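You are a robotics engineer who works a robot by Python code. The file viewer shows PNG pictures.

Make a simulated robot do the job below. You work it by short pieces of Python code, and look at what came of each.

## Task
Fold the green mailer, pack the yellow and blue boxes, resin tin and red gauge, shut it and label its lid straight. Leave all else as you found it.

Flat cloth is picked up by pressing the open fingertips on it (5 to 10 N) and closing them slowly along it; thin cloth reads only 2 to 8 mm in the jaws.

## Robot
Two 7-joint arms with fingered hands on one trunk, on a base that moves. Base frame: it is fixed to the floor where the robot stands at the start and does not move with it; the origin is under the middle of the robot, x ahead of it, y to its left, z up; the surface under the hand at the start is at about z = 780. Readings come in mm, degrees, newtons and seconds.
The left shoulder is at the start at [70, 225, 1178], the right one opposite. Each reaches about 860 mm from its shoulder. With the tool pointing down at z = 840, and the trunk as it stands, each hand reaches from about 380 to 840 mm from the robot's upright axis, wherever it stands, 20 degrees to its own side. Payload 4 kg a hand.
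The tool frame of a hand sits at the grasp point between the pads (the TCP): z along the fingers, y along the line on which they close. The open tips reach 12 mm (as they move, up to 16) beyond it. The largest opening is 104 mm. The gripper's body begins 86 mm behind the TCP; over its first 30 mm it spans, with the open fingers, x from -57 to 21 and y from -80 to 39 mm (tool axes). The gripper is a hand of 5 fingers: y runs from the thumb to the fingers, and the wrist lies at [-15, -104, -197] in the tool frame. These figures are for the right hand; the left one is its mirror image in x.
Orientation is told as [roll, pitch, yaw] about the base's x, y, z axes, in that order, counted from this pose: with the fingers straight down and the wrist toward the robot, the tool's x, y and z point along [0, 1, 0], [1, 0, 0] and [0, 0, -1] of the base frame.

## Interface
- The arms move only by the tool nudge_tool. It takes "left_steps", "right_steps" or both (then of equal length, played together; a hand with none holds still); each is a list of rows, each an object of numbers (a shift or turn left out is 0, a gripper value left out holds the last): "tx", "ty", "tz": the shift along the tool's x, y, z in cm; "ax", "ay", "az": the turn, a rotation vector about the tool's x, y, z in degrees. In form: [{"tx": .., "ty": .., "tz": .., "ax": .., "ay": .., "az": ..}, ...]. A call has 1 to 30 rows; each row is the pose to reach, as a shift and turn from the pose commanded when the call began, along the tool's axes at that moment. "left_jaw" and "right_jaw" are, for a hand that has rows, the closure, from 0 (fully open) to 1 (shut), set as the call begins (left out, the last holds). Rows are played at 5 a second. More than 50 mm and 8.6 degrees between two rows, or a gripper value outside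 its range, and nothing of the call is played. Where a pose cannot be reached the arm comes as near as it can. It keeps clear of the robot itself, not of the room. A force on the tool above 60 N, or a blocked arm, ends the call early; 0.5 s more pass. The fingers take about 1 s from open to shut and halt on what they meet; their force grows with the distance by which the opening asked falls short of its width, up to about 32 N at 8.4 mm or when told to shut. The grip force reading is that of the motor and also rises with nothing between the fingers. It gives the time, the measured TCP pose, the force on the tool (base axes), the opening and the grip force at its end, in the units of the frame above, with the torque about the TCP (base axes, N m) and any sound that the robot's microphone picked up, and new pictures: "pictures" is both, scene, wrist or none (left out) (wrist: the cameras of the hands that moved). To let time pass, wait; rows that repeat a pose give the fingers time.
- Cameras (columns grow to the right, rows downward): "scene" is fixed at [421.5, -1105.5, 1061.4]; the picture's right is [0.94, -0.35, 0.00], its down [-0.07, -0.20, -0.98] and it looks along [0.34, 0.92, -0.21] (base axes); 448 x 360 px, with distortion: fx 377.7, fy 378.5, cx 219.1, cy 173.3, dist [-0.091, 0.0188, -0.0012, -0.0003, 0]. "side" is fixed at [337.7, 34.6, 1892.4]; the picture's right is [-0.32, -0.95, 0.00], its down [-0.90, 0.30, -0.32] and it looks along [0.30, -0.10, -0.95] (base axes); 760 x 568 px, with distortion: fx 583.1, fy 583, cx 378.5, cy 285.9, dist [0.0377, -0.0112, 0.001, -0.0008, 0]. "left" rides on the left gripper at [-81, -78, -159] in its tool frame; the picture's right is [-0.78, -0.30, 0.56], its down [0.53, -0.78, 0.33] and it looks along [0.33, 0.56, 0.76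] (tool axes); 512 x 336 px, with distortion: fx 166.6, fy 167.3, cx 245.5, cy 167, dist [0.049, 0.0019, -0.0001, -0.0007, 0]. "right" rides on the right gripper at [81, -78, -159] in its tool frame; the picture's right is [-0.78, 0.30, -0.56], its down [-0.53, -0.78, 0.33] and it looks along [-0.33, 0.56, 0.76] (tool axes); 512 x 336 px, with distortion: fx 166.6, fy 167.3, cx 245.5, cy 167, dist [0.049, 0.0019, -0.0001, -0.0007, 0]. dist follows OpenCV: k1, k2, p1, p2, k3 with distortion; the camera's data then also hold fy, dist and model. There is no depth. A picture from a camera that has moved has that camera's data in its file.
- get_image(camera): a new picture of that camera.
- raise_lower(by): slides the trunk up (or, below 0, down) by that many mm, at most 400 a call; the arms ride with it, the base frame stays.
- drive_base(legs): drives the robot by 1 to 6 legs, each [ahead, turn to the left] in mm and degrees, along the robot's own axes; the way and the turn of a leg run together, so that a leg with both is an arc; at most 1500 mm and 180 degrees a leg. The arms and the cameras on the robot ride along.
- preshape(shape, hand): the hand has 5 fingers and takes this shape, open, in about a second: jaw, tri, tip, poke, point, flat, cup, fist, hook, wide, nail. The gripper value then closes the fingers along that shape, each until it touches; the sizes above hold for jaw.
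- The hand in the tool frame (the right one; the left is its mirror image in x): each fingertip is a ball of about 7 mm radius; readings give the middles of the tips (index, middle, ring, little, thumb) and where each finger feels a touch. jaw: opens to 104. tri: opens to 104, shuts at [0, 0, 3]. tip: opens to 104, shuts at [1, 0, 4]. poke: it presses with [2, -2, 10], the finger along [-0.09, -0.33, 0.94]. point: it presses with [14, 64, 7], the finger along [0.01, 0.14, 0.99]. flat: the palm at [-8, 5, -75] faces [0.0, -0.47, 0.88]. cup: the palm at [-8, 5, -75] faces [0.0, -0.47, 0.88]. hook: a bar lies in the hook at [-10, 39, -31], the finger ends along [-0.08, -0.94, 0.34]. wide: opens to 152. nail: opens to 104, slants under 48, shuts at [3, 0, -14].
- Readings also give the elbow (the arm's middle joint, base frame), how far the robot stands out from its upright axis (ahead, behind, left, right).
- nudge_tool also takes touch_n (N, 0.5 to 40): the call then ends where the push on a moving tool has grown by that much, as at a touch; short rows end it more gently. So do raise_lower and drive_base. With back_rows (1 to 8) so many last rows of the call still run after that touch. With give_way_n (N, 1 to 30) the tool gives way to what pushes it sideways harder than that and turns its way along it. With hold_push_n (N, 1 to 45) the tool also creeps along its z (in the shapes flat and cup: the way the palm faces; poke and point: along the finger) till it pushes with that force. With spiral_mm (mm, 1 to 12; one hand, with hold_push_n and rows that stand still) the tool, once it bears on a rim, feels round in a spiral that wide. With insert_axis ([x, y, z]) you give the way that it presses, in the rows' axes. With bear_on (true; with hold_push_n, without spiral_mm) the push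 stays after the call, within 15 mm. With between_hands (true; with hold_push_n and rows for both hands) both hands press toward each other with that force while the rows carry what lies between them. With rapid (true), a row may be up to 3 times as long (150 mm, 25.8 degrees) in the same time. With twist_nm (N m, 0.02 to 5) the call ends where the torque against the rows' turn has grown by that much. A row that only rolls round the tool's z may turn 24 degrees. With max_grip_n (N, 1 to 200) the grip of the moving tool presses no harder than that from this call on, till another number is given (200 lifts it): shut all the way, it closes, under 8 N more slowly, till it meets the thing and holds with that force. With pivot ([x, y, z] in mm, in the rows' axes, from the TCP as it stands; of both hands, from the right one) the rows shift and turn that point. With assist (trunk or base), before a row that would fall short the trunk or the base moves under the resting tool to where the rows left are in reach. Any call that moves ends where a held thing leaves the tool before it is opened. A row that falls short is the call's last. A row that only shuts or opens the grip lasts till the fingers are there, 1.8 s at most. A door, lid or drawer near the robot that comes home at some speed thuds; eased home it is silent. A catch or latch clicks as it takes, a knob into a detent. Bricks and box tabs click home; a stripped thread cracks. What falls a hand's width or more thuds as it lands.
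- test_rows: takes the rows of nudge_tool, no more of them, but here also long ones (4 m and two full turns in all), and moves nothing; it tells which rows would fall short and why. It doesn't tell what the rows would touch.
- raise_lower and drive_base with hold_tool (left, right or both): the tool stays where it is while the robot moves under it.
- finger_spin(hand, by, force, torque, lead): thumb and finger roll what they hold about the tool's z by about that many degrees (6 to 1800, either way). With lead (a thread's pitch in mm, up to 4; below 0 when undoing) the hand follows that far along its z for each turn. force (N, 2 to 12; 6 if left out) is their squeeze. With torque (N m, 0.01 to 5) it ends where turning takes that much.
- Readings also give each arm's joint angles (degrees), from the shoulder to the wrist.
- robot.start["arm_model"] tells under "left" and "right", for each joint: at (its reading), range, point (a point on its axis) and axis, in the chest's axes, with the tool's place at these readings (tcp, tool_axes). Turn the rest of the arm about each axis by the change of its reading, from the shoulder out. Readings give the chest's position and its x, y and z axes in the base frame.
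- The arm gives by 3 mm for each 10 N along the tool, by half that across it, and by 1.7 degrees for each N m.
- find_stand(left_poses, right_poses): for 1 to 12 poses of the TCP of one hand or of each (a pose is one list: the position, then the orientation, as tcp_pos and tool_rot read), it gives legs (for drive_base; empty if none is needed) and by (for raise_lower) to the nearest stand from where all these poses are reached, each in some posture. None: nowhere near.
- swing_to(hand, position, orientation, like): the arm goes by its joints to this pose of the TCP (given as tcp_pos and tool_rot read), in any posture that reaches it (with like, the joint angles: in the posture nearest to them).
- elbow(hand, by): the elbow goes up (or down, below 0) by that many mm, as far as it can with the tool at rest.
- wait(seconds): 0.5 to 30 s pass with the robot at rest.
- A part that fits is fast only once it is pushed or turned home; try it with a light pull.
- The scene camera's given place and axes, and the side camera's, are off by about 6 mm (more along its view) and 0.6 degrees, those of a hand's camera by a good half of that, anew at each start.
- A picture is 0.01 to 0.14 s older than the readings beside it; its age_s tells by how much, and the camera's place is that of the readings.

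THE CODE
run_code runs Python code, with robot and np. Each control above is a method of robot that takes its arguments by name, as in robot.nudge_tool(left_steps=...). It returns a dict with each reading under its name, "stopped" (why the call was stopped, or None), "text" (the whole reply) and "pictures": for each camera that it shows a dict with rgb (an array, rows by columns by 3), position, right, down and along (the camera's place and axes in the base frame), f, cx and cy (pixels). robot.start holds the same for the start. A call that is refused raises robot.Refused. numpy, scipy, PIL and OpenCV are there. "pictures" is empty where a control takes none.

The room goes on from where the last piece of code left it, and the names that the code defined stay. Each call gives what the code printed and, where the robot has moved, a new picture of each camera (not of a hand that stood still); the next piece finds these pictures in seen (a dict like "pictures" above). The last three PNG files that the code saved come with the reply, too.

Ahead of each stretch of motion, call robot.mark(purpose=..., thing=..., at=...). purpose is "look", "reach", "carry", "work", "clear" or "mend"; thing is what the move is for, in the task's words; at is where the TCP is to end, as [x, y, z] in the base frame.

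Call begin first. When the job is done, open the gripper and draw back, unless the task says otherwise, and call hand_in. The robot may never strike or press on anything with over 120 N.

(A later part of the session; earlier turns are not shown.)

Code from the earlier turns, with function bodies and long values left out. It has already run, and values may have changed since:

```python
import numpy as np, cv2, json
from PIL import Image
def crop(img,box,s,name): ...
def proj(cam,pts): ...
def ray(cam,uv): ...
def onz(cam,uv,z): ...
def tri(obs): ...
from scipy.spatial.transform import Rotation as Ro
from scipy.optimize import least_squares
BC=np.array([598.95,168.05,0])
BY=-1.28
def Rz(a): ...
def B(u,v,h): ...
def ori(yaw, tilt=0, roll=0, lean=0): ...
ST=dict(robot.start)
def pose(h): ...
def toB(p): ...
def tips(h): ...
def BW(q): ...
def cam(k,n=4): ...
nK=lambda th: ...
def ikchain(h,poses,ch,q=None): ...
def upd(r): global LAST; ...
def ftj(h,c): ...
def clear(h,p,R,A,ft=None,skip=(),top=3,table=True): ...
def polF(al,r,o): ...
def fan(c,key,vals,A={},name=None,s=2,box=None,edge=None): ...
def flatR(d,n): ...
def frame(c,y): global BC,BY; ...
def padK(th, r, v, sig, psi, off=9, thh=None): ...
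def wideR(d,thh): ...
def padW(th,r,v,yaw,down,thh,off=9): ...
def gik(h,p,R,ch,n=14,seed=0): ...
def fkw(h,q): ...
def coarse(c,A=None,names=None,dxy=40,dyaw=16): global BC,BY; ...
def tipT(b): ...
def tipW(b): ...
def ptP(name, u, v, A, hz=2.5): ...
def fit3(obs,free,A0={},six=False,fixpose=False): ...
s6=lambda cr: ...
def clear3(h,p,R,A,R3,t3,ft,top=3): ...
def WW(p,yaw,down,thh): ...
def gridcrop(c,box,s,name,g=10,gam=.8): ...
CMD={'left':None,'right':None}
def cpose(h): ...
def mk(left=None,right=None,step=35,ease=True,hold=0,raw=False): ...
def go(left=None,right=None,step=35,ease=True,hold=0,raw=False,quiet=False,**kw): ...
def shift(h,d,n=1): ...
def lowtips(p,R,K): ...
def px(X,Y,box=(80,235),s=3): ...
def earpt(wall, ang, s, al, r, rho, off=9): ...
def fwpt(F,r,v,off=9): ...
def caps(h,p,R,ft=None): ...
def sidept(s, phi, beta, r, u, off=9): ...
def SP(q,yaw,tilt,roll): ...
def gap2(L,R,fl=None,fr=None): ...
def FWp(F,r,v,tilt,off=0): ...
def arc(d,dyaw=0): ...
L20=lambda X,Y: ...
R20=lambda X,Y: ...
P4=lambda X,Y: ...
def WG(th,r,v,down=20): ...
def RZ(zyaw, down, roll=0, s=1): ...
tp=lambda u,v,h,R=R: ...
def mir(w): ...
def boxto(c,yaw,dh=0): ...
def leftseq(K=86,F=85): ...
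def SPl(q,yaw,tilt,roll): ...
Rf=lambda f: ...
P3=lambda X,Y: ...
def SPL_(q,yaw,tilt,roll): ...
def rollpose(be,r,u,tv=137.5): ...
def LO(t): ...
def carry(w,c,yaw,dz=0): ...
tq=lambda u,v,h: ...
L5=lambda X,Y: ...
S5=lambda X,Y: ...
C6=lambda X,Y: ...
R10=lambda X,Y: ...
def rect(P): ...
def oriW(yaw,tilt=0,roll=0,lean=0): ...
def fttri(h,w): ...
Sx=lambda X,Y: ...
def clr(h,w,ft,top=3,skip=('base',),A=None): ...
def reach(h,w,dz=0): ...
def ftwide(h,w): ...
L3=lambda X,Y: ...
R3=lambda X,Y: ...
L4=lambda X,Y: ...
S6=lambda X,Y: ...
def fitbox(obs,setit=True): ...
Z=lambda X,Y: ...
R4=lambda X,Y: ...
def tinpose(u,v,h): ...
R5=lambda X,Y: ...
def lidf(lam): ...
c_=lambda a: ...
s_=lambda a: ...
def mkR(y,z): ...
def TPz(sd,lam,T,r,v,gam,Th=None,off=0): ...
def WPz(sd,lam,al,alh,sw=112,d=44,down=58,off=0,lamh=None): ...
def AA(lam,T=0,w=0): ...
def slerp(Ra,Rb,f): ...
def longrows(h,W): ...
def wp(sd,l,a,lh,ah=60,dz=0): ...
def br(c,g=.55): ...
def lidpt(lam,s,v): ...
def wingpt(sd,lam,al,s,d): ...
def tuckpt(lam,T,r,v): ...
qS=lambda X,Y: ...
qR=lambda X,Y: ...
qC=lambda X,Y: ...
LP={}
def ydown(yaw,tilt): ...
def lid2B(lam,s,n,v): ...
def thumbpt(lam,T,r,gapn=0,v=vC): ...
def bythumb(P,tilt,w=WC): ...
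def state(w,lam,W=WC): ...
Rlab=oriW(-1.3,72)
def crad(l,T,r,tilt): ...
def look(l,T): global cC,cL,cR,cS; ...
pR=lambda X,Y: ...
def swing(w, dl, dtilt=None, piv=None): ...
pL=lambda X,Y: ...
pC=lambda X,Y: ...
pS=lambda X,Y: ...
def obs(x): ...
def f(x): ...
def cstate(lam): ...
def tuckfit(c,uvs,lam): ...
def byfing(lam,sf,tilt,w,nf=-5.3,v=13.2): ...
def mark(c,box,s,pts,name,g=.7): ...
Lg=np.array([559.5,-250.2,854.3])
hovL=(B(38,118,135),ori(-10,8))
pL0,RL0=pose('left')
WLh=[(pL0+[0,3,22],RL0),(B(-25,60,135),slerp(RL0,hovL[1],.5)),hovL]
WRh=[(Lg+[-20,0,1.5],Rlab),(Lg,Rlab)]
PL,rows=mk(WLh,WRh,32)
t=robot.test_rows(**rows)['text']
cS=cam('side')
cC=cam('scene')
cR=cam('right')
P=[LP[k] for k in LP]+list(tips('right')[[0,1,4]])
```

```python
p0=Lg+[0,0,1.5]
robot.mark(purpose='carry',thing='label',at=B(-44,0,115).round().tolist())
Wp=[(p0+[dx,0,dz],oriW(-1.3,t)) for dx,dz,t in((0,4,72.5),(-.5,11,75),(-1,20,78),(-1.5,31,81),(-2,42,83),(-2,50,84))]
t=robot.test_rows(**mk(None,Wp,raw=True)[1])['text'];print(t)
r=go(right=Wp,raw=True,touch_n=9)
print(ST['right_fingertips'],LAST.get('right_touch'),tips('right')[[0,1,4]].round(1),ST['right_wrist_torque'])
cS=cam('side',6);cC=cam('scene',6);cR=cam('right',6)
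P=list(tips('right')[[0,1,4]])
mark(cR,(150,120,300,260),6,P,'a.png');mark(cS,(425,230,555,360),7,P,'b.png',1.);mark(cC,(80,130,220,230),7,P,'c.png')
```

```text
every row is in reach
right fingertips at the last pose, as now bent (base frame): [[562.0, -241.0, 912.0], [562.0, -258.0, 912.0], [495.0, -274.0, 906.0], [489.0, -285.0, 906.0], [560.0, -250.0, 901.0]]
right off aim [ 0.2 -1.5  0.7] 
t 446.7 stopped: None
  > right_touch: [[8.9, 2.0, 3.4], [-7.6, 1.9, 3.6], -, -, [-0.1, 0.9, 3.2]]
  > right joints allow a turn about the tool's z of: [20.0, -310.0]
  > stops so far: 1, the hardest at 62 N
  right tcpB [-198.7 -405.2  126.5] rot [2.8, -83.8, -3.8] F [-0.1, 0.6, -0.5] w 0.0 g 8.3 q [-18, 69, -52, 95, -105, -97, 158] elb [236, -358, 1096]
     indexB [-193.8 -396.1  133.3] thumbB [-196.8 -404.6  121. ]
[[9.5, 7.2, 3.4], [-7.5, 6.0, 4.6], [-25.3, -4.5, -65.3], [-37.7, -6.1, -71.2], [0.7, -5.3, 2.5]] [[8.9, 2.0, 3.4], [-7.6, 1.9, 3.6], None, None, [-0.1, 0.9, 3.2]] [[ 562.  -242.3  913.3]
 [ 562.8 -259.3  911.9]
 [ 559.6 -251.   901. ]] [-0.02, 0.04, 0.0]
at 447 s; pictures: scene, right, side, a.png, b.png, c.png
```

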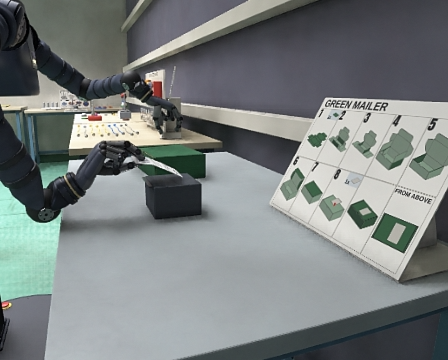

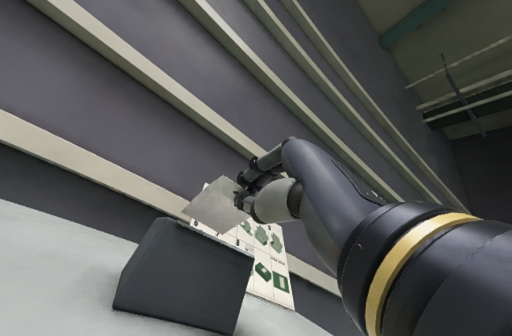

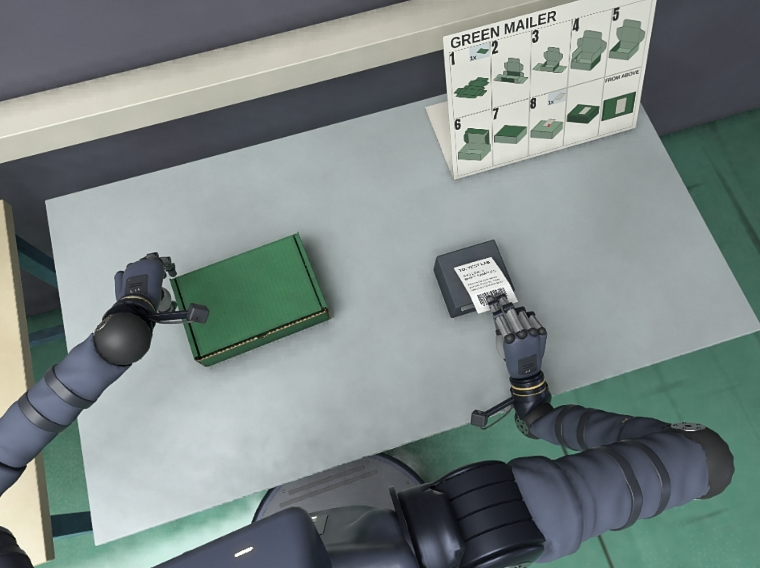

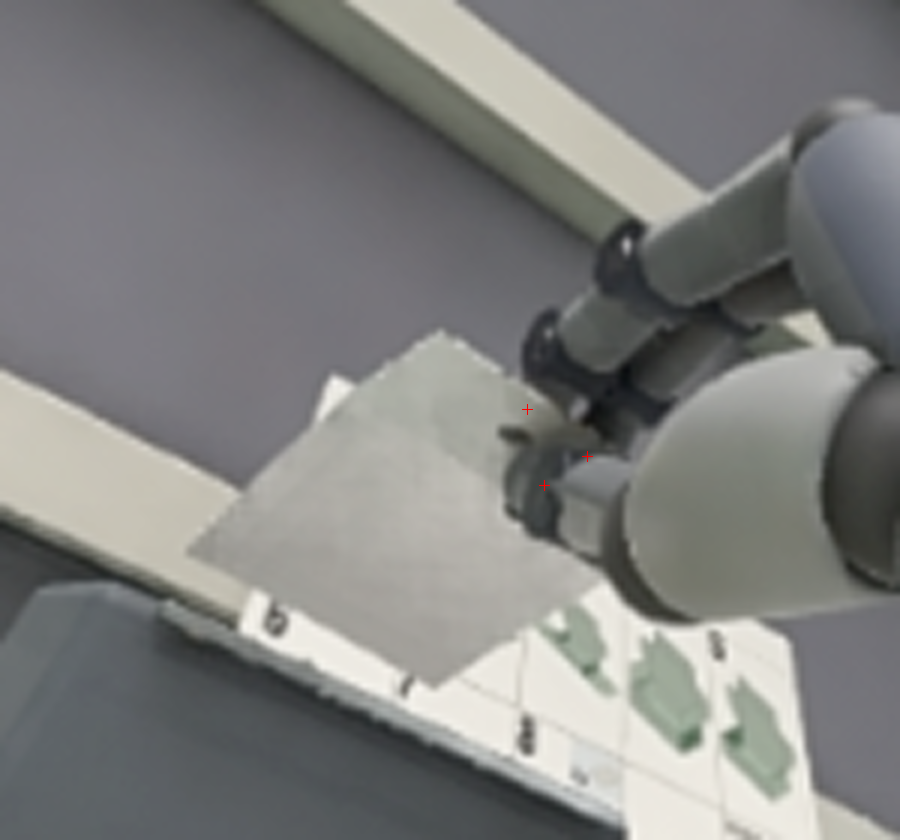

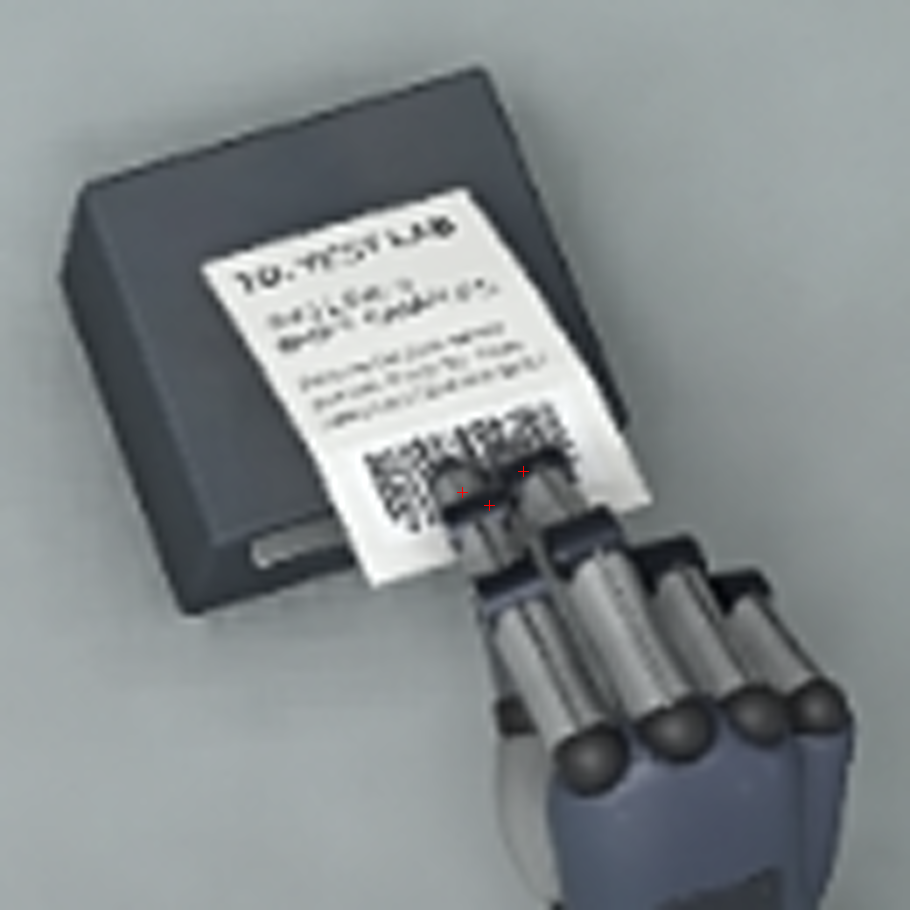

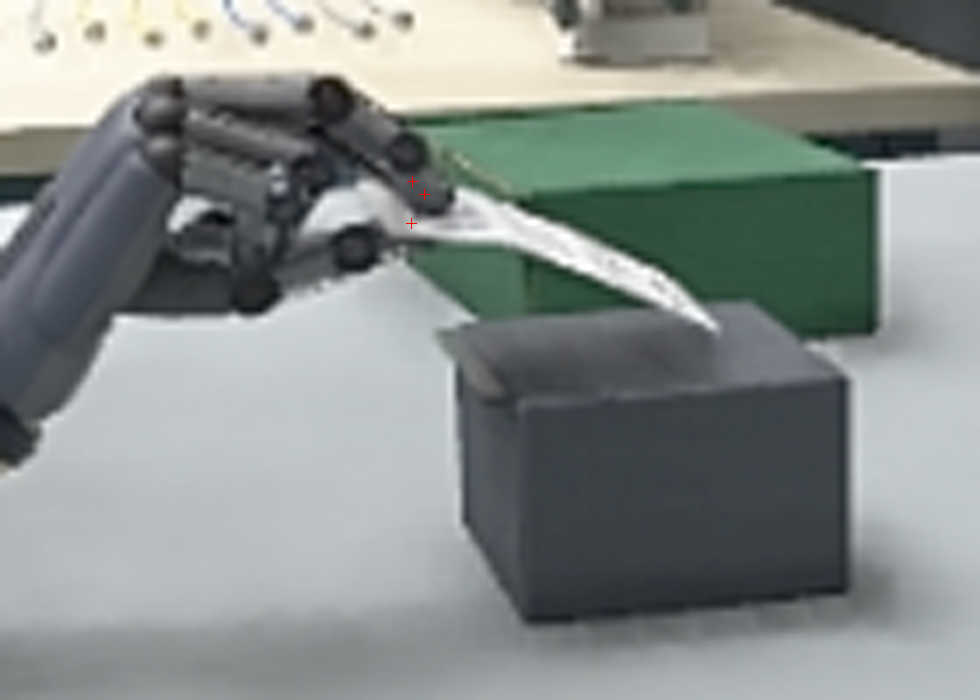

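```python
qR=lambda X,Y:px(X,Y,(150,120),6);qS=lambda X,Y:px(X,Y,(425,230),7);qC=lambda X,Y:px(X,Y,(80,130),7)
O={'BL':[(cS,qS(200,265)),(cR,qR(186,552)),(cC,qC(650,265))],'BR':[(cS,qS(466,188)),(cR,qR(432,689)),(cC,qC(721,334))],'FL':[(cS,qS(372,589)),(cR,qR(441,330))],'FR':[(cS,qS(653,502)),(cC,qC(392,238))]}
p,R=pose('right');LH={}
for k,o in O.items():
    q,e=tri(o);LH[k]=R.T@(q-p);print(k,q.round(1),np.round(e,1),'tool',LH[k].round(1),tri(o[:2])[0].round(1))
print(p)
crop(br(cC,1.),(125,145,195,190),14,'a.png')
```

```text
BL [ 650.6 -212.1  872.8] [0.9 1.1 0.7] tool [ 41.1 -23.8  95.3] [ 652.4 -212.6  871.9]
BR [ 652.5 -288.8  866.4] [0.2 1.1 0.7] tool [-35.7 -29.4  99.2] [ 651.7 -288.1  867.9]
FL [ 546.  -213.1  910.8] [0.5 0.8] tool [ 38.4   2.7 -12.8] [ 546.  -213.1  910.8]
FR [ 547.  -289.8  903.8] [0.3 0.2] tool [-38.3  -3.6  -9.7] [ 547.  -289.8  903.8]
[ 557.7 -251.7  906.5]
at 447 s; pictures: a.png
```

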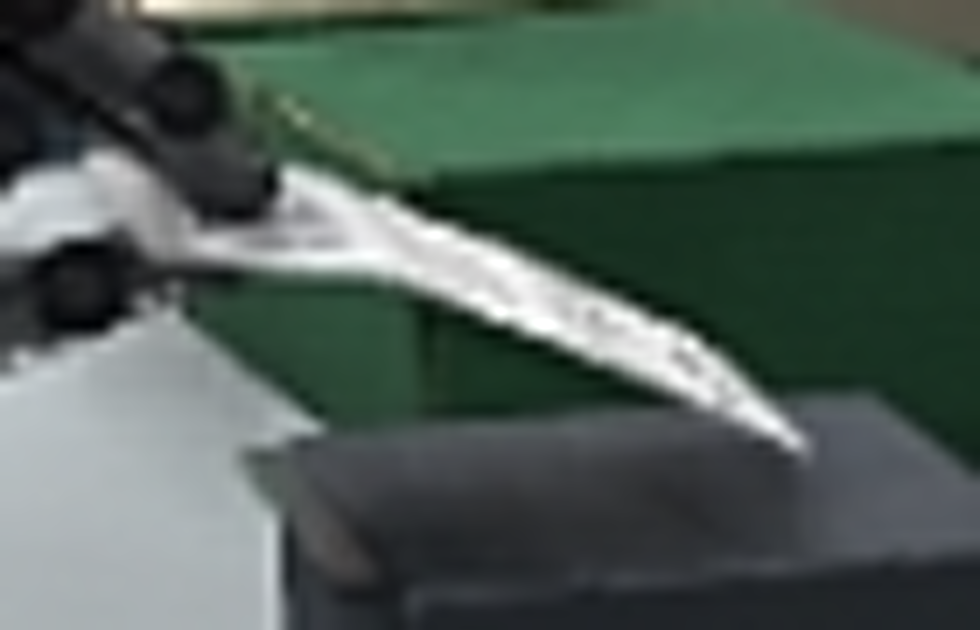

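```python
cS0=cam('side',10);cL0=cam('left',10);cC0=cam('scene',6)
from scipy.ndimage import map_coordinates
def ortho(c,h=79.5,res=.5,ur=(-110,110),vr=(-150,150),g=.8):
    us=np.arange(ur[1],ur[0],-res);vs=np.arange(vr[1],vr[0],-res);U,Vv=np.meshgrid(us,vs,indexing='ij')
    P=BW(np.c_[U.ravel(),Vv.ravel(),np.full(U.size,h)]);uv=proj(c,P).reshape(*U.shape,2).astype(np.float32)
    d=P-c['position'];ok=((d@c['along'])>.45*np.linalg.norm(d,axis=1)).reshape(U.shape)
    im=cv2.remap(np.ascontiguousarray(c['rgb'].astype(np.float32)),uv[...,0],uv[...,1],cv2.INTER_CUBIC);im[~ok]=0
    return np.clip(im,0,255),us,vs
def grid(im,us,vs,g=.8,k=2,ul=(),vl=()):
    o=cv2.resize((255*(im/255)**g).astype(np.uint8),None,fx=k,fy=k,interpolation=cv2.INTER_CUBIC)
    for u in ul:
        y=int(round((np.interp(-u,-us,np.arange(len(us)))+.5)*k-.5));o[y,::4]=(255,0,0)
    for v in vl:
        x=int(round((np.interp(-v,-vs,np.arange(len(vs)))+.5)*k-.5));o[::4,x]=(255,0,0)
    return o
for c,n in((cS0,'a.png'),(cL0,'b.png')):
    im,us,vs=ortho(c);Image.fromarray(grid(im,us,vs,ul=(83,-77,-88),vl=(-126,-115,0,115,126))).save(n)
    G=im[...,1]
    for sd in (1,-1):
        pts=[]
        for u in range(-65,75,10):
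            i=np.argmin(abs(us-u));m=(sd*vs>108)&(sd*vs<124);pr=G[i-4:i+5].mean(0)[m]
            if pr.min()>3 and np.median(pr)-pr.min()>12:
                w=np.maximum(np.median(pr)-pr-.4*(np.median(pr)-pr.min()),0);pts.append((u,(w*vs[m]).sum()/w.sum()))
        if len(pts)>3:
            a=np.polyfit(*np.array(pts).T,1);print(n,'gap',sd,'v',a[1].round(2),'yaw',np.degrees(a[0]).round(2),len(pts))
    pts=[]
    for v in range(-105,110,10):
        j=np.argmin(abs(vs-v));m=(us>72)&(us<95);pr=im[:,j-4:j+5,0].mean(1)[m]
        if pr.min()>3:
            lo,hi=pr[-8:].mean(),pr[:8].mean();k=np.argmax(pr<(lo+hi)/2);pts.append((v,np.interp((lo+hi)/2,[pr[k],pr[k-1]],[us[m][k],us[m][k-1]])))
    a=np.polyfit(*np.array(pts).T,1);print(n,'back edge u',a[1].round(2),'yaw',-np.degrees(a[0]).round(2),len(pts),np.std(np.polyval(a,np.array(pts)[:,0])-np.array(pts)[:,1]).round(2))
```

```text
a.png gap 1 v 117.32 yaw -0.0 14
a.png gap -1 v -116.93 yaw -0.36 14
a.png back edge u 83.81 yaw -0.27 22 0.15
b.png gap 1 v 118.36 yaw 0.14 14
b.png gap -1 v -113.74 yaw -1.19 6
b.png back edge u 82.18 yaw -0.32 22 0.07
at 447 s; pictures: a.png, b.png
```

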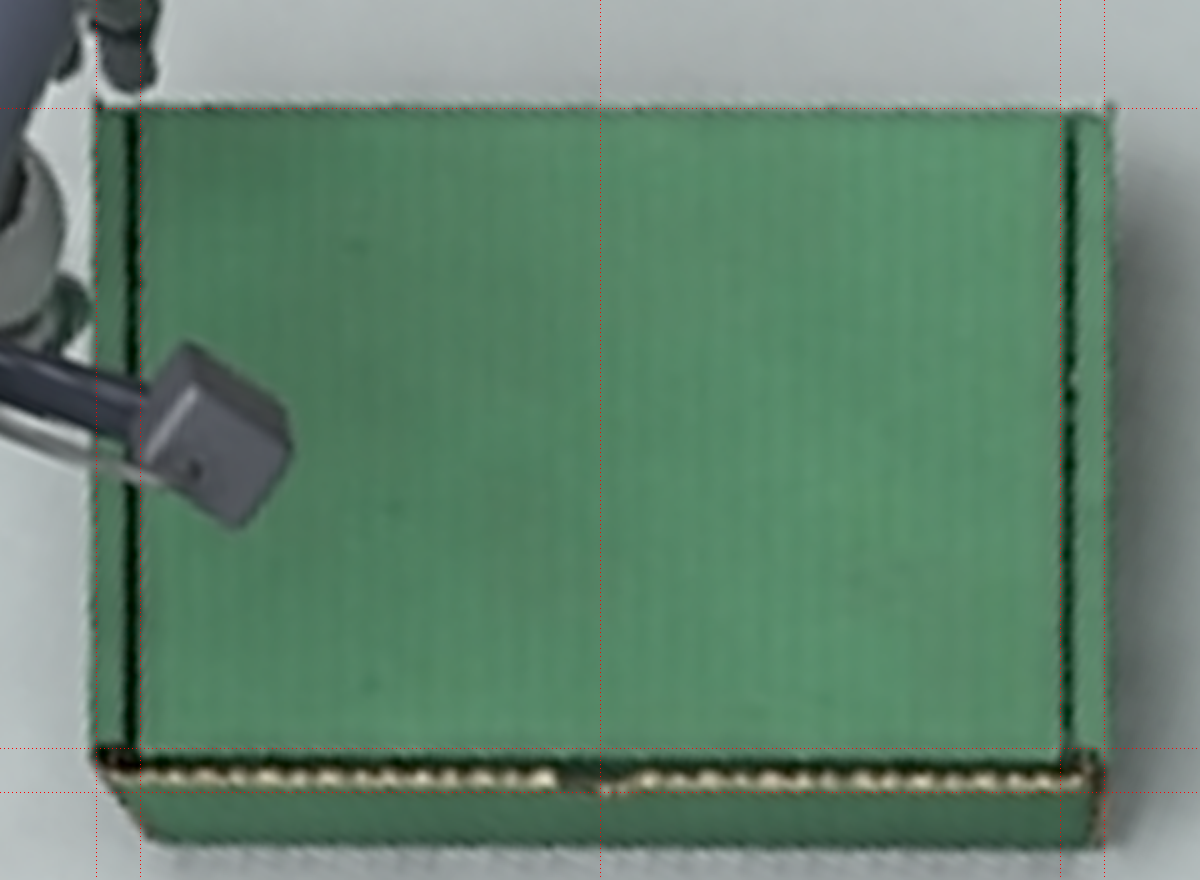

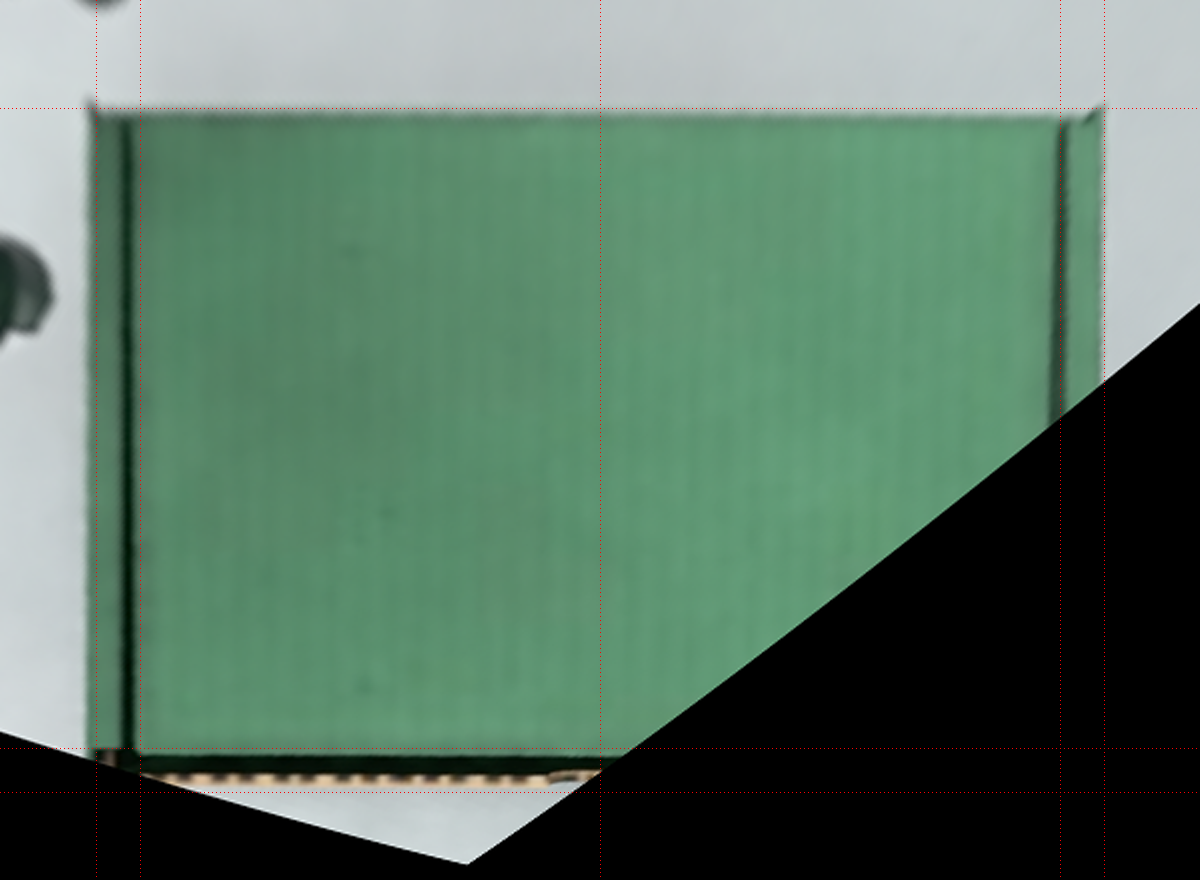

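```python
frame(BC[:2].copy(),BY-.25)
xl=np.array([1,.078,-.012]);xl/=np.linalg.norm(xl)
Q=Ro.align_vectors([[1,0,0]],[xl])[0].as_matrix()
def labR(tilt,yaw=0): return ori(yaw,tilt)@Q
far=(LH['BL']+LH['BR'])/2;near=(LH['FL']+LH['FR'])/2
Rh=labR(78);ph=B(60,.5,79.5+17)-Rh@far
print('TCP',toB(ph).round(1),'near',toB(ph+Rh@near).round(1))
p,R=pose('right');CMD['right']=None
Wc=[(p+[6,35,24],slerp(R,Rh,.1)),((p+ph)/2+[-5,0,32],slerp(R,Rh,.55)),(ph+[-6,-45,12],slerp(R,Rh,.95)),(ph,Rh)]
PL,rows=mk(None,Wc,34);t=robot.test_rows(**rows)['text'];print(len(PL['right']),t)
print(min(clear('right',*b,AA(90,87,88),None,top=1)[0] for b in PL['right']),min(gap2(pose('left'),b) for b in PL['right']),[round((b[0]+b[1]@far)[2]) for b in PL['right']])
ikchain('right',[(i,PL['right'][i]) for i in (3,7,11,-1)],np.array(LAST['chest position'],float))
```

```text
TCP [-29.6   1.  142.8] near [-40.7   1.2 144.7]
15 every row is in reach
right fingertips at the last pose, as now bent (base frame): [[703.0, 176.0, 926.0], [705.0, 159.0, 926.0], [637.0, 138.0, 931.0], [631.0, 126.0, 932.0], [702.0, 166.0, 915.0]]
(23.7, 'thumb0', 'F') (75.1, 'cam', 'f0a') [880, 894, 898, 901, 903, 905, 905, 904, 903, 900, 897, 894, 889, 881, 876]
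3 [ -14.   66.  -52.  111. -107.  -86.  140.] 0.0 elbow [ 240. -348. 1079.] wrist [ 373. -168.  864.]
7 [  -4.   49.  -56.  114. -106.  -71.  123.] 0.0 elbow [ 261. -293.  999.] wrist [418. -54. 877.]
11 [   6.   29.  -59.  105. -104.  -62.  111.] 0.0 elbow [ 308. -201.  935.] wrist [472.  56. 876.]
-1 [  10.   17.  -62.   94. -106.  -61.  108.] 0.0 elbow [ 330. -133.  913.] wrist [486. 131. 863.]
at 447 s; pictures: scene, side
```

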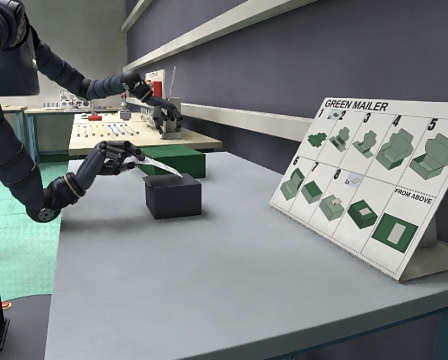

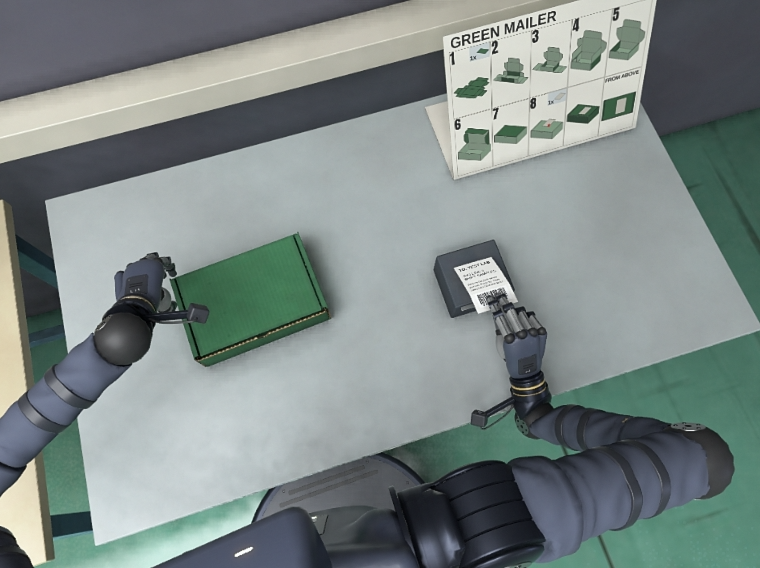

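```python
Wc[-1]=(ph+[0,0,3],Rh)
robot.mark(purpose='carry',thing='label',at=B(-41,0.5,100).round().tolist())
r=go(right=Wc,step=32)
print(ST['right_fingertips'],LAST.get('right_touch'))
cS=cam('side',8);cC=cam('scene',8);cR=cam('right',8);cL=cam('left',8)
p,R=pose('right');P=[p+R@LH[k] for k in LH]
mark(cL,(290,60,512,300),4,P,'a.png',1.);mark(cS,(195,235,315,355),8,P,'b.png',1.);mark(cC,(120,100,220,170),10,P,'c.png',.8)
```

```text
right off aim [ 0.5  3.4 -2.8] 
t 450.3 stopped: None
  > right_touch: [[9.5, 2.5, 2.8], [-8.4, 0.7, 4.2], -, -, [-0.2, 1.1, 3.4]]
  > right joints allow a turn about the tool's z of: [70.0, -260.0]
  > stops so far: 1, the hardest at 62 N
  right tcpB [-28.9   4.4 143. ] rot [-21.6, -77.4, 24.7] F [0.6, -0.2, 0.6] w 0.0 g 8.2 q [9, 16, -61, 94, -107, -60, 108] elb [325, -123, 910]
     indexB [-24.1  14.4 148.6] thumbB [-27.5   4.6 137.3]
[[9.5, 7.2, 3.4], [-7.5, 6.0, 4.6], [-25.3, -4.5, -65.3], [-37.7, -6.1, -71.2], [0.7, -5.3, 2.5]] [[9.5, 2.5, 2.8], [-8.4, 0.7, 4.2], None, None, [-0.2, 1.1, 3.4]]
at 450 s; pictures: scene, right, side, a.png, b.png, c.png
```

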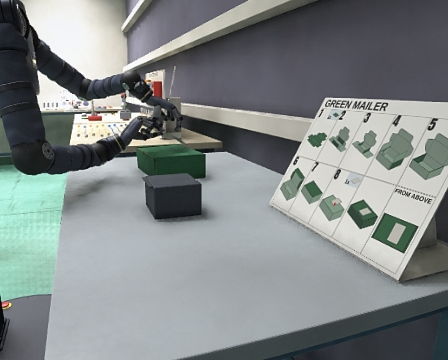

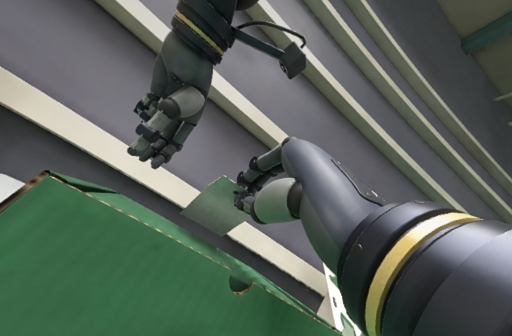

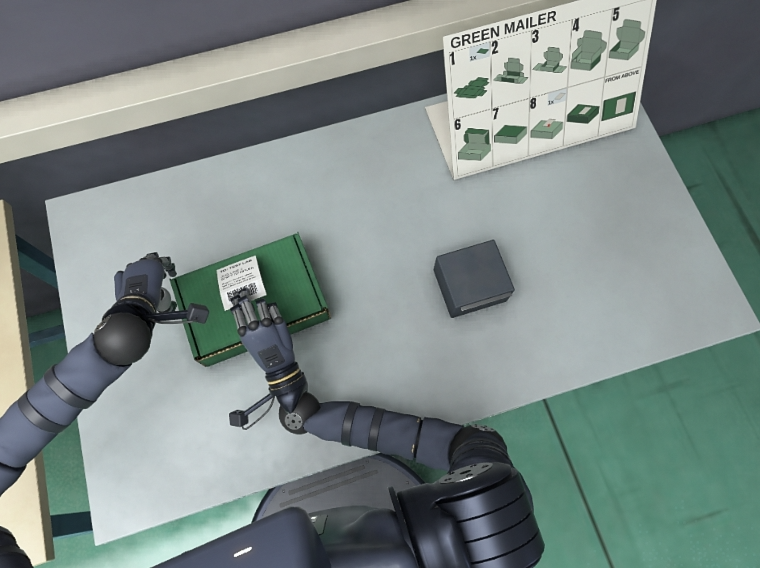

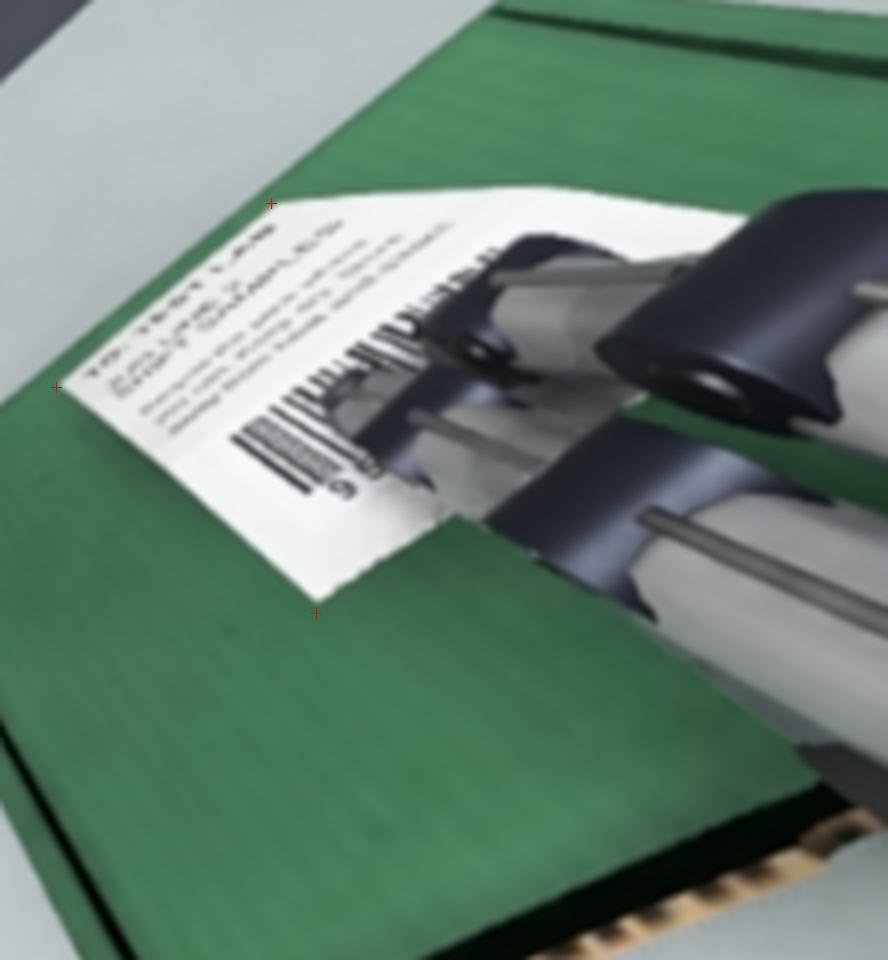

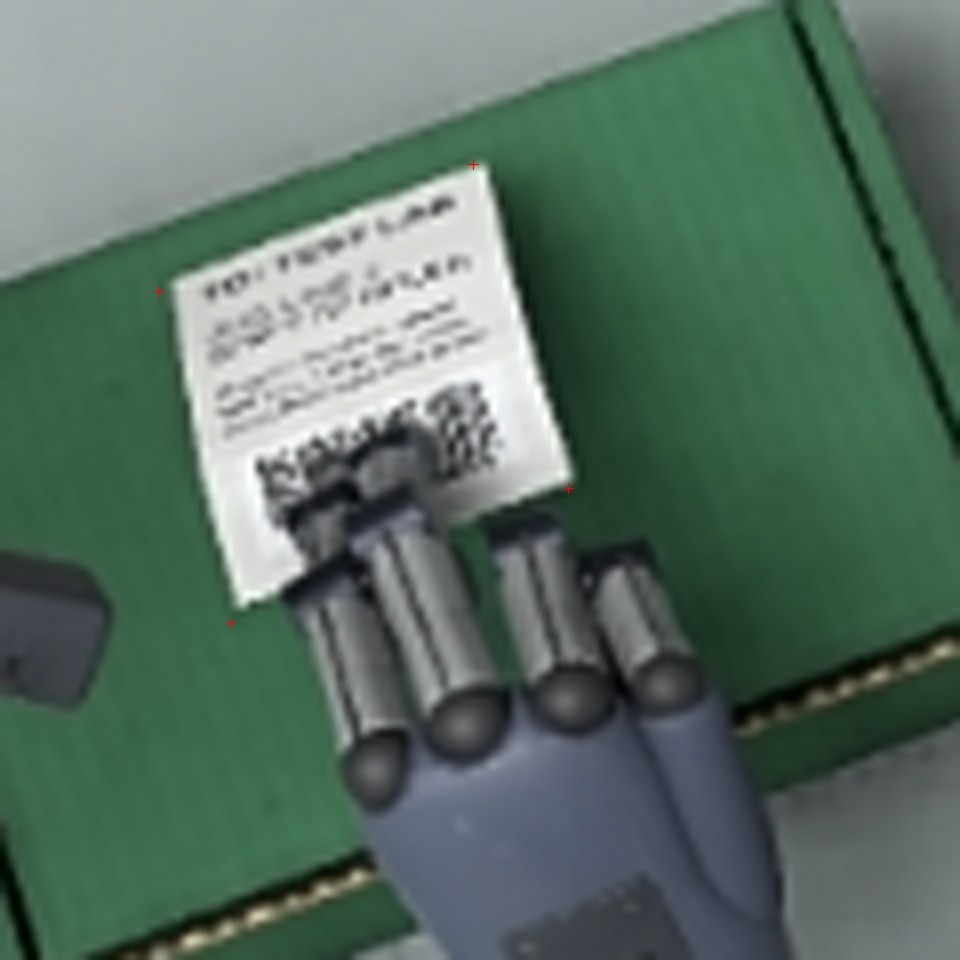

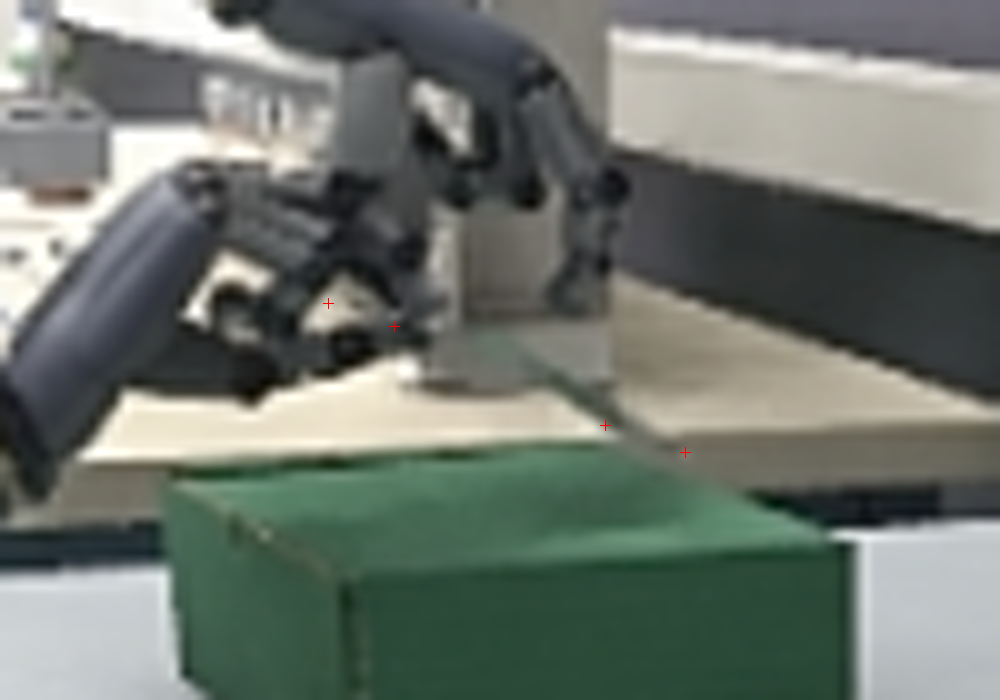

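```python
g=robot.get_image(camera='right');print({k:g[k] for k in g if k in('right_tcp_pos','right_tool_rot','t')},ST['right_tcp_pos'],ST['right_tool_rot'])
qL=lambda X,Y:px(X,Y,(290,60),4);qS=lambda X,Y:px(X,Y,(195,235),8)
O={'BL':[(cS,qS(169,281)),(cL,qL(58,386))],'BR':[(cS,qS(484,159)),(cL,qL(276,204))],'FL':[(cS,qS(236,611)),(cL,qL(318,603))]}
LB={}
for k,o in O.items():
    q,e=tri(o);LB[k]=toB(q);print(k,LB[k].round(1),np.round(e,1))
LB['FR']=toB(onz(cS,qS(576,478),780+LB['FL'][2]));print('FR',LB['FR'].round(1))
print('far edge yaw',np.degrees(np.arctan2(-(LB['BL']-LB['BR'])[0],(LB['BL']-LB['BR'])[1])).round(2),'near edge yaw',np.degrees(np.arctan2(-(LB['FL']-LB['FR'])[0],(LB['FL']-LB['FR'])[1])).round(2))
c=(LB['BL']+LB['BR']-LB['FL']-LB['FR'])/2;print('centre line',c.round(1),np.degrees(np.arctan2(c[1],c[0])).round(2))
# kink on the right edge
d=ray(cL,qL(545,187));
for vv in (-36,-38):
    o=toB(cL['position']);dd=Rz(-BY)@d;print('kink',(o+dd*(vv-o[1])/dd[1]).round(1))
crop(br(cR,.6),(170,160,270,250),9,'a.png')
```

```text
{} [699.7, 168.5, 923.0] [-21.6, -77.4, 24.7]
BL [64.9 40.3 89.1] [0.1 0.2]
BR [ 64.5 -37.7  92.5] [0.1 0.1]
FL [-39.   41.5 144. ] [0.4 1.1]
FR [-37.4 -36.2 144. ]
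far edge yaw -0.29 near edge yaw 1.13
centre line [102.9  -1.4 -53.2] -0.76
kink [ -1.4 -36.  136.1]
kink [ 1.000e-01 -3.800e+01  1.331e+02]
at 450 s; pictures: a.png
```

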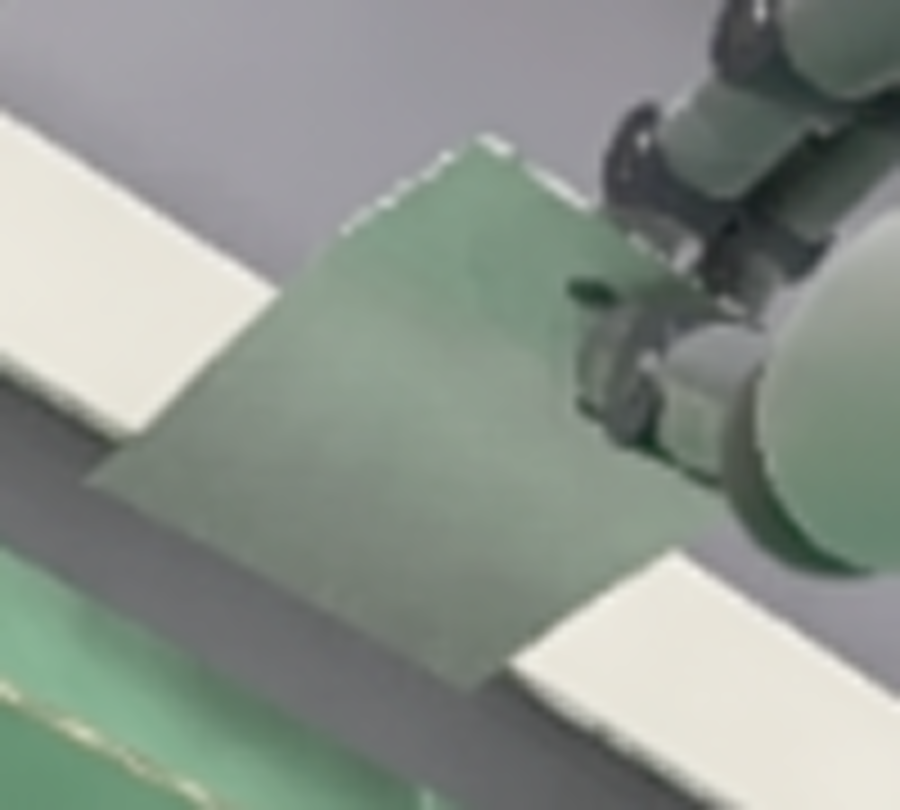

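```python
qR=lambda X,Y:px(X,Y,(170,160),9)
cL2=dict(cL);cL2['position']=cL['position']+Rz(BY)@np.array([1.5,-1.6,0])
OB=[(cS,'BL',qS(169,281)),(cS,'BR',qS(484,159)),(cS,'FL',qS(236,611)),(cS,'FR',qS(576,478)),(cL2,'BL',qL(58,386)),(cL2,'BR',qL(276,204)),(cL2,'FL',qL(318,603)),(cL2,'KR',qL(545,187)),
    (cR,'BL',qR(82,485)),(cR,'BR',qR(468,695)),(cR,'FL',qR(481,132))]
def model(x):
    o=x[:3];Rl=Rz(x[3])@Ro.from_euler('x',x[4],degrees=True).as_matrix();L1=x[7]
    k=L1*np.array([c_(x[5]),0,-s_(x[5])]);f=k+(115.3-L1)*np.array([c_(x[6]),0,-s_(x[6])]);w=np.array([0,38.4,0])
    return {n:o+Rl@q for n,q in dict(FL=w,FR=-w,KR=k-w,KL=k+w,BL=f+w,BR=f-w).items()}
def f(x):
    M=model(x);dR=x[8:11];out=[]
    for c,k,uv in OB:
        P=BW(M[k][None])+(dR if c is cR else 0);out.append((proj(c,P)[0]-uv)*(2 if c is cS else 1))
    return np.r_[np.ravel(out),dR*.5,(x[7]-38.5)*.3]
s=least_squares(f,[-39,2,144,0,0,10,35,38.5,0,0,0]);print(s.x.round(2),s.fun.round(1));M=model(s.x)
print({k:v.round(1).tolist() for k,v in M.items()})
J=s.jac;print('sd',np.sqrt(np.diag(np.linalg.inv(J.T@J))).round(2)*.5)
# true hand pose now, from the camera that rides on it
Rc=np.array([cR['right'],cR['down'],cR['along']]).T;print(toB(cR['position']).round(1),toB(pose('right')[0]+pose('right')[1]@np.array([81,-78,-159])).round(1))
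print(g['text'] if 'text' in g else g.keys())
```

```text
[-3.8840e+01  2.1700e+00  1.4765e+02  9.0000e-02 -1.5700e+00  1.6100e+01
  3.3040e+01  3.9490e+01 -3.4000e-01  2.8000e-01  1.0000e-01] [-0.  -0.2 -0.4  0.3  0.2 -0.5 -0.4 -0.2  0.2  0.   0.4 -0.   0.1  0.3
  0.1  0.1  0.3 -0.2 -0.2  0.  -0.1  0.2 -0.2  0.1  0.1  0.3]
{'FL': [-38.9, 40.6, 146.6], 'FR': [-38.8, -36.2, 148.7], 'KR': [-0.8, -36.5, 137.8], 'KL': [-1.0, 40.3, 135.7], 'BL': [62.6, 39.3, 94.3], 'BR': [62.7, -37.5, 96.4]}
sd [0.275 0.195 0.745 0.165 0.31  1.275 0.42  0.57  0.92  0.405 0.625]
[-205.6   81.5   90.3] [-200.4   81.7   92.6]
taken
at 450 s; pictures: none, as the robot has not moved
```

```python
x=s.x.copy()
def labF(o,yaw,roll,pitch): return B(*o),Rz(BY+yaw)@Ro.from_euler('x',roll,degrees=True).as_matrix()@Ro.from_euler('y',pitch,degrees=True).as_matrix()
oN,RN=labF(x[:3],x[3],x[4],x[5]);pH,RH=pose('right');CMD['right']=None
def handfor(u,h,pitch,v=.5,roll=0):
    o,Rl=labF((u,v,h),0,roll,pitch);D=Rl@RN.T;return (o+D@(pH-oN),D@RH)
SL=[(-39.8,143,16.5),(-40.6,137.5,17.5),(-41.5,133,18.5),(-44,128.5,20.5),(-46.3,124,22),(-47.7,119,24),(-48.8,114.5,26),(-49.5,110.5,27.8),(-49.9,107.5,29)]
WL_=[handfor(*q) for q in SL]
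for w in WL_[::2]: print(toB(w[0]).round(1),clear('right',*w,{**AA(90.5,87,88),'F':87.5},None,top=3))
t=robot.test_rows(**mk(None,WL_,raw=True)[1])['text'];print(t)
```

```text
[-29.9   2.8 138.3] [(19.5, 'thumb0', 'F'), (21.5, 'thumb0', 'L'), (21.5, 'thumb0', 'T')]
[-31.7   2.8 128. ] [(11.8, 'thumb0', 'F'), (14.9, 'thumb0', 'L'), (14.9, 'thumb0', 'T')]
[-36.9   2.8 118.4] [(8.7, 'thumb0', 'F'), (10.9, 'thumb', 'F'), (13.2, 'thumb', 'L')]
[-39.8   2.8 108.3] [(5.3, 'thumb', 'F'), (6.8, 'thumb0', 'F'), (7.1, 'thumb', 'L')]
[-41.2   2.8 100.8] [(1.1, 'thumb', 'F'), (2.3, 'thumb', 'L'), (2.4, 'thumb', 'T')]
every row is in reach
right fingertips at the last pose, as now bent (base frame): [[692.0, 174.0, 886.0], [694.0, 157.0, 885.0], [628.0, 136.0, 905.0], [623.0, 124.0, 908.0], [688.0, 164.0, 875.0]]
at 450 s; pictures: scene, side
```

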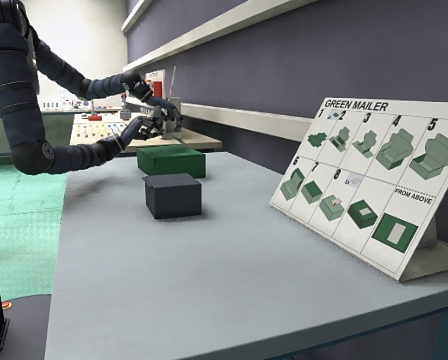

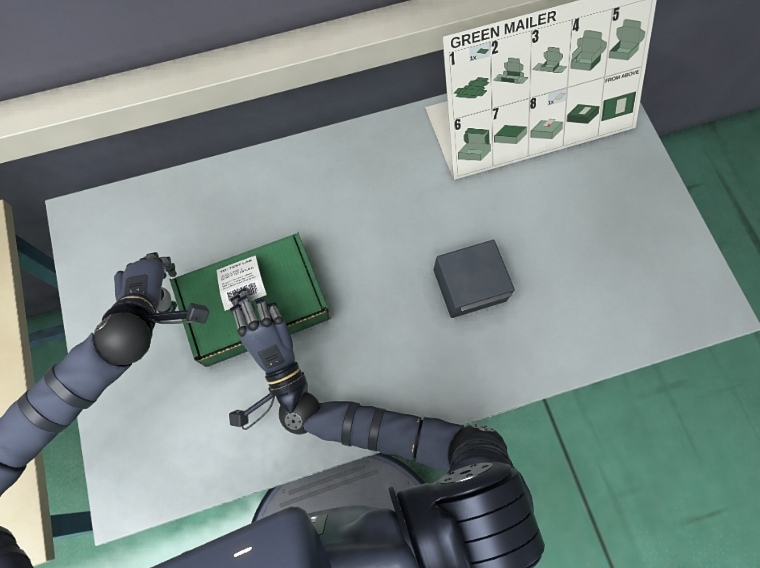

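```python
SL=[(-39.8,143,16.5),(-40.6,137.5,17.5),(-41.5,133,18.5),(-44,128.5,20.5),(-46.2,124,22.5),(-47.5,119,24.8),(-48.3,114,27.2),(-48.6,110.5,29)]
WL_=[handfor(*q) for q in SL]
print(clear('right',*WL_[-1],{**AA(90.5,87,88),'F':87.5},None,top=2))
r=go(right=WL_,raw=True,touch_n=5)
print(ST['right_fingertips'],LAST.get('right_touch'))
cS=cam('side',8);cC=cam('scene',8);cR=cam('right',8);cL=cam('left',8)
def labview():
    cL2=dict(cL);cL2['position']=cL['position']+Rz(BY)@np.array([1.5,-1.6,0])
    ims=[grid(*ortho(c,80,ur=(-95,95),vr=(-130,130)),g=1.,ul=(83.5,59.7,2,-55.7,-79),vl=(-117,-38,0.4,38.8,117)) for c in (cS,cL2)]
    Image.fromarray(ims[0]).save('a.png');Image.fromarray(ims[1]).save('b.png')
labview();crop(br(cC,.8),(120,110,220,170),10,'c.png')
```

```text
[(3.5, 'thumb', 'F'), (5.0, 'thumb', 'L')]
right off aim [-0.1 -1.9  1.1] 
t 452.5 stopped: None
  > right_touch: [[8.2, 1.3, 3.1], [-8.4, -0.4, 4.6], -, -, [0.2, -0.1, 2.9]]
  > right joints allow a turn about the tool's z of: [60.0, -240.0]
  > stops so far: 1, the hardest at 62 N
  right tcpB [-40.1   1.  104.9] rot [-7.3, -64.7, 11.1] F [0.2, 0.5, -0.6] w 0.0 g 7.9 q [5, 16, -58, 99, -94, -55, 99] elb [303, -128, 906]
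     indexB [-35.2   9.9 107.8] thumbB [-40.1   1.4  99. ]
[[8.6, 5.2, 3.1], [-7.5, 6.0, 4.6], [-24.8, -4.0, -65.2], [-37.7, -6.1, -71.2], [0.7, -5.3, 2.5]] [[8.2, 1.3, 3.1], [-8.4, -0.4, 4.6], None, None, [0.2, -0.1, 2.9]]
at 453 s; pictures: scene, right, side, a.png, b.png, c.png
```

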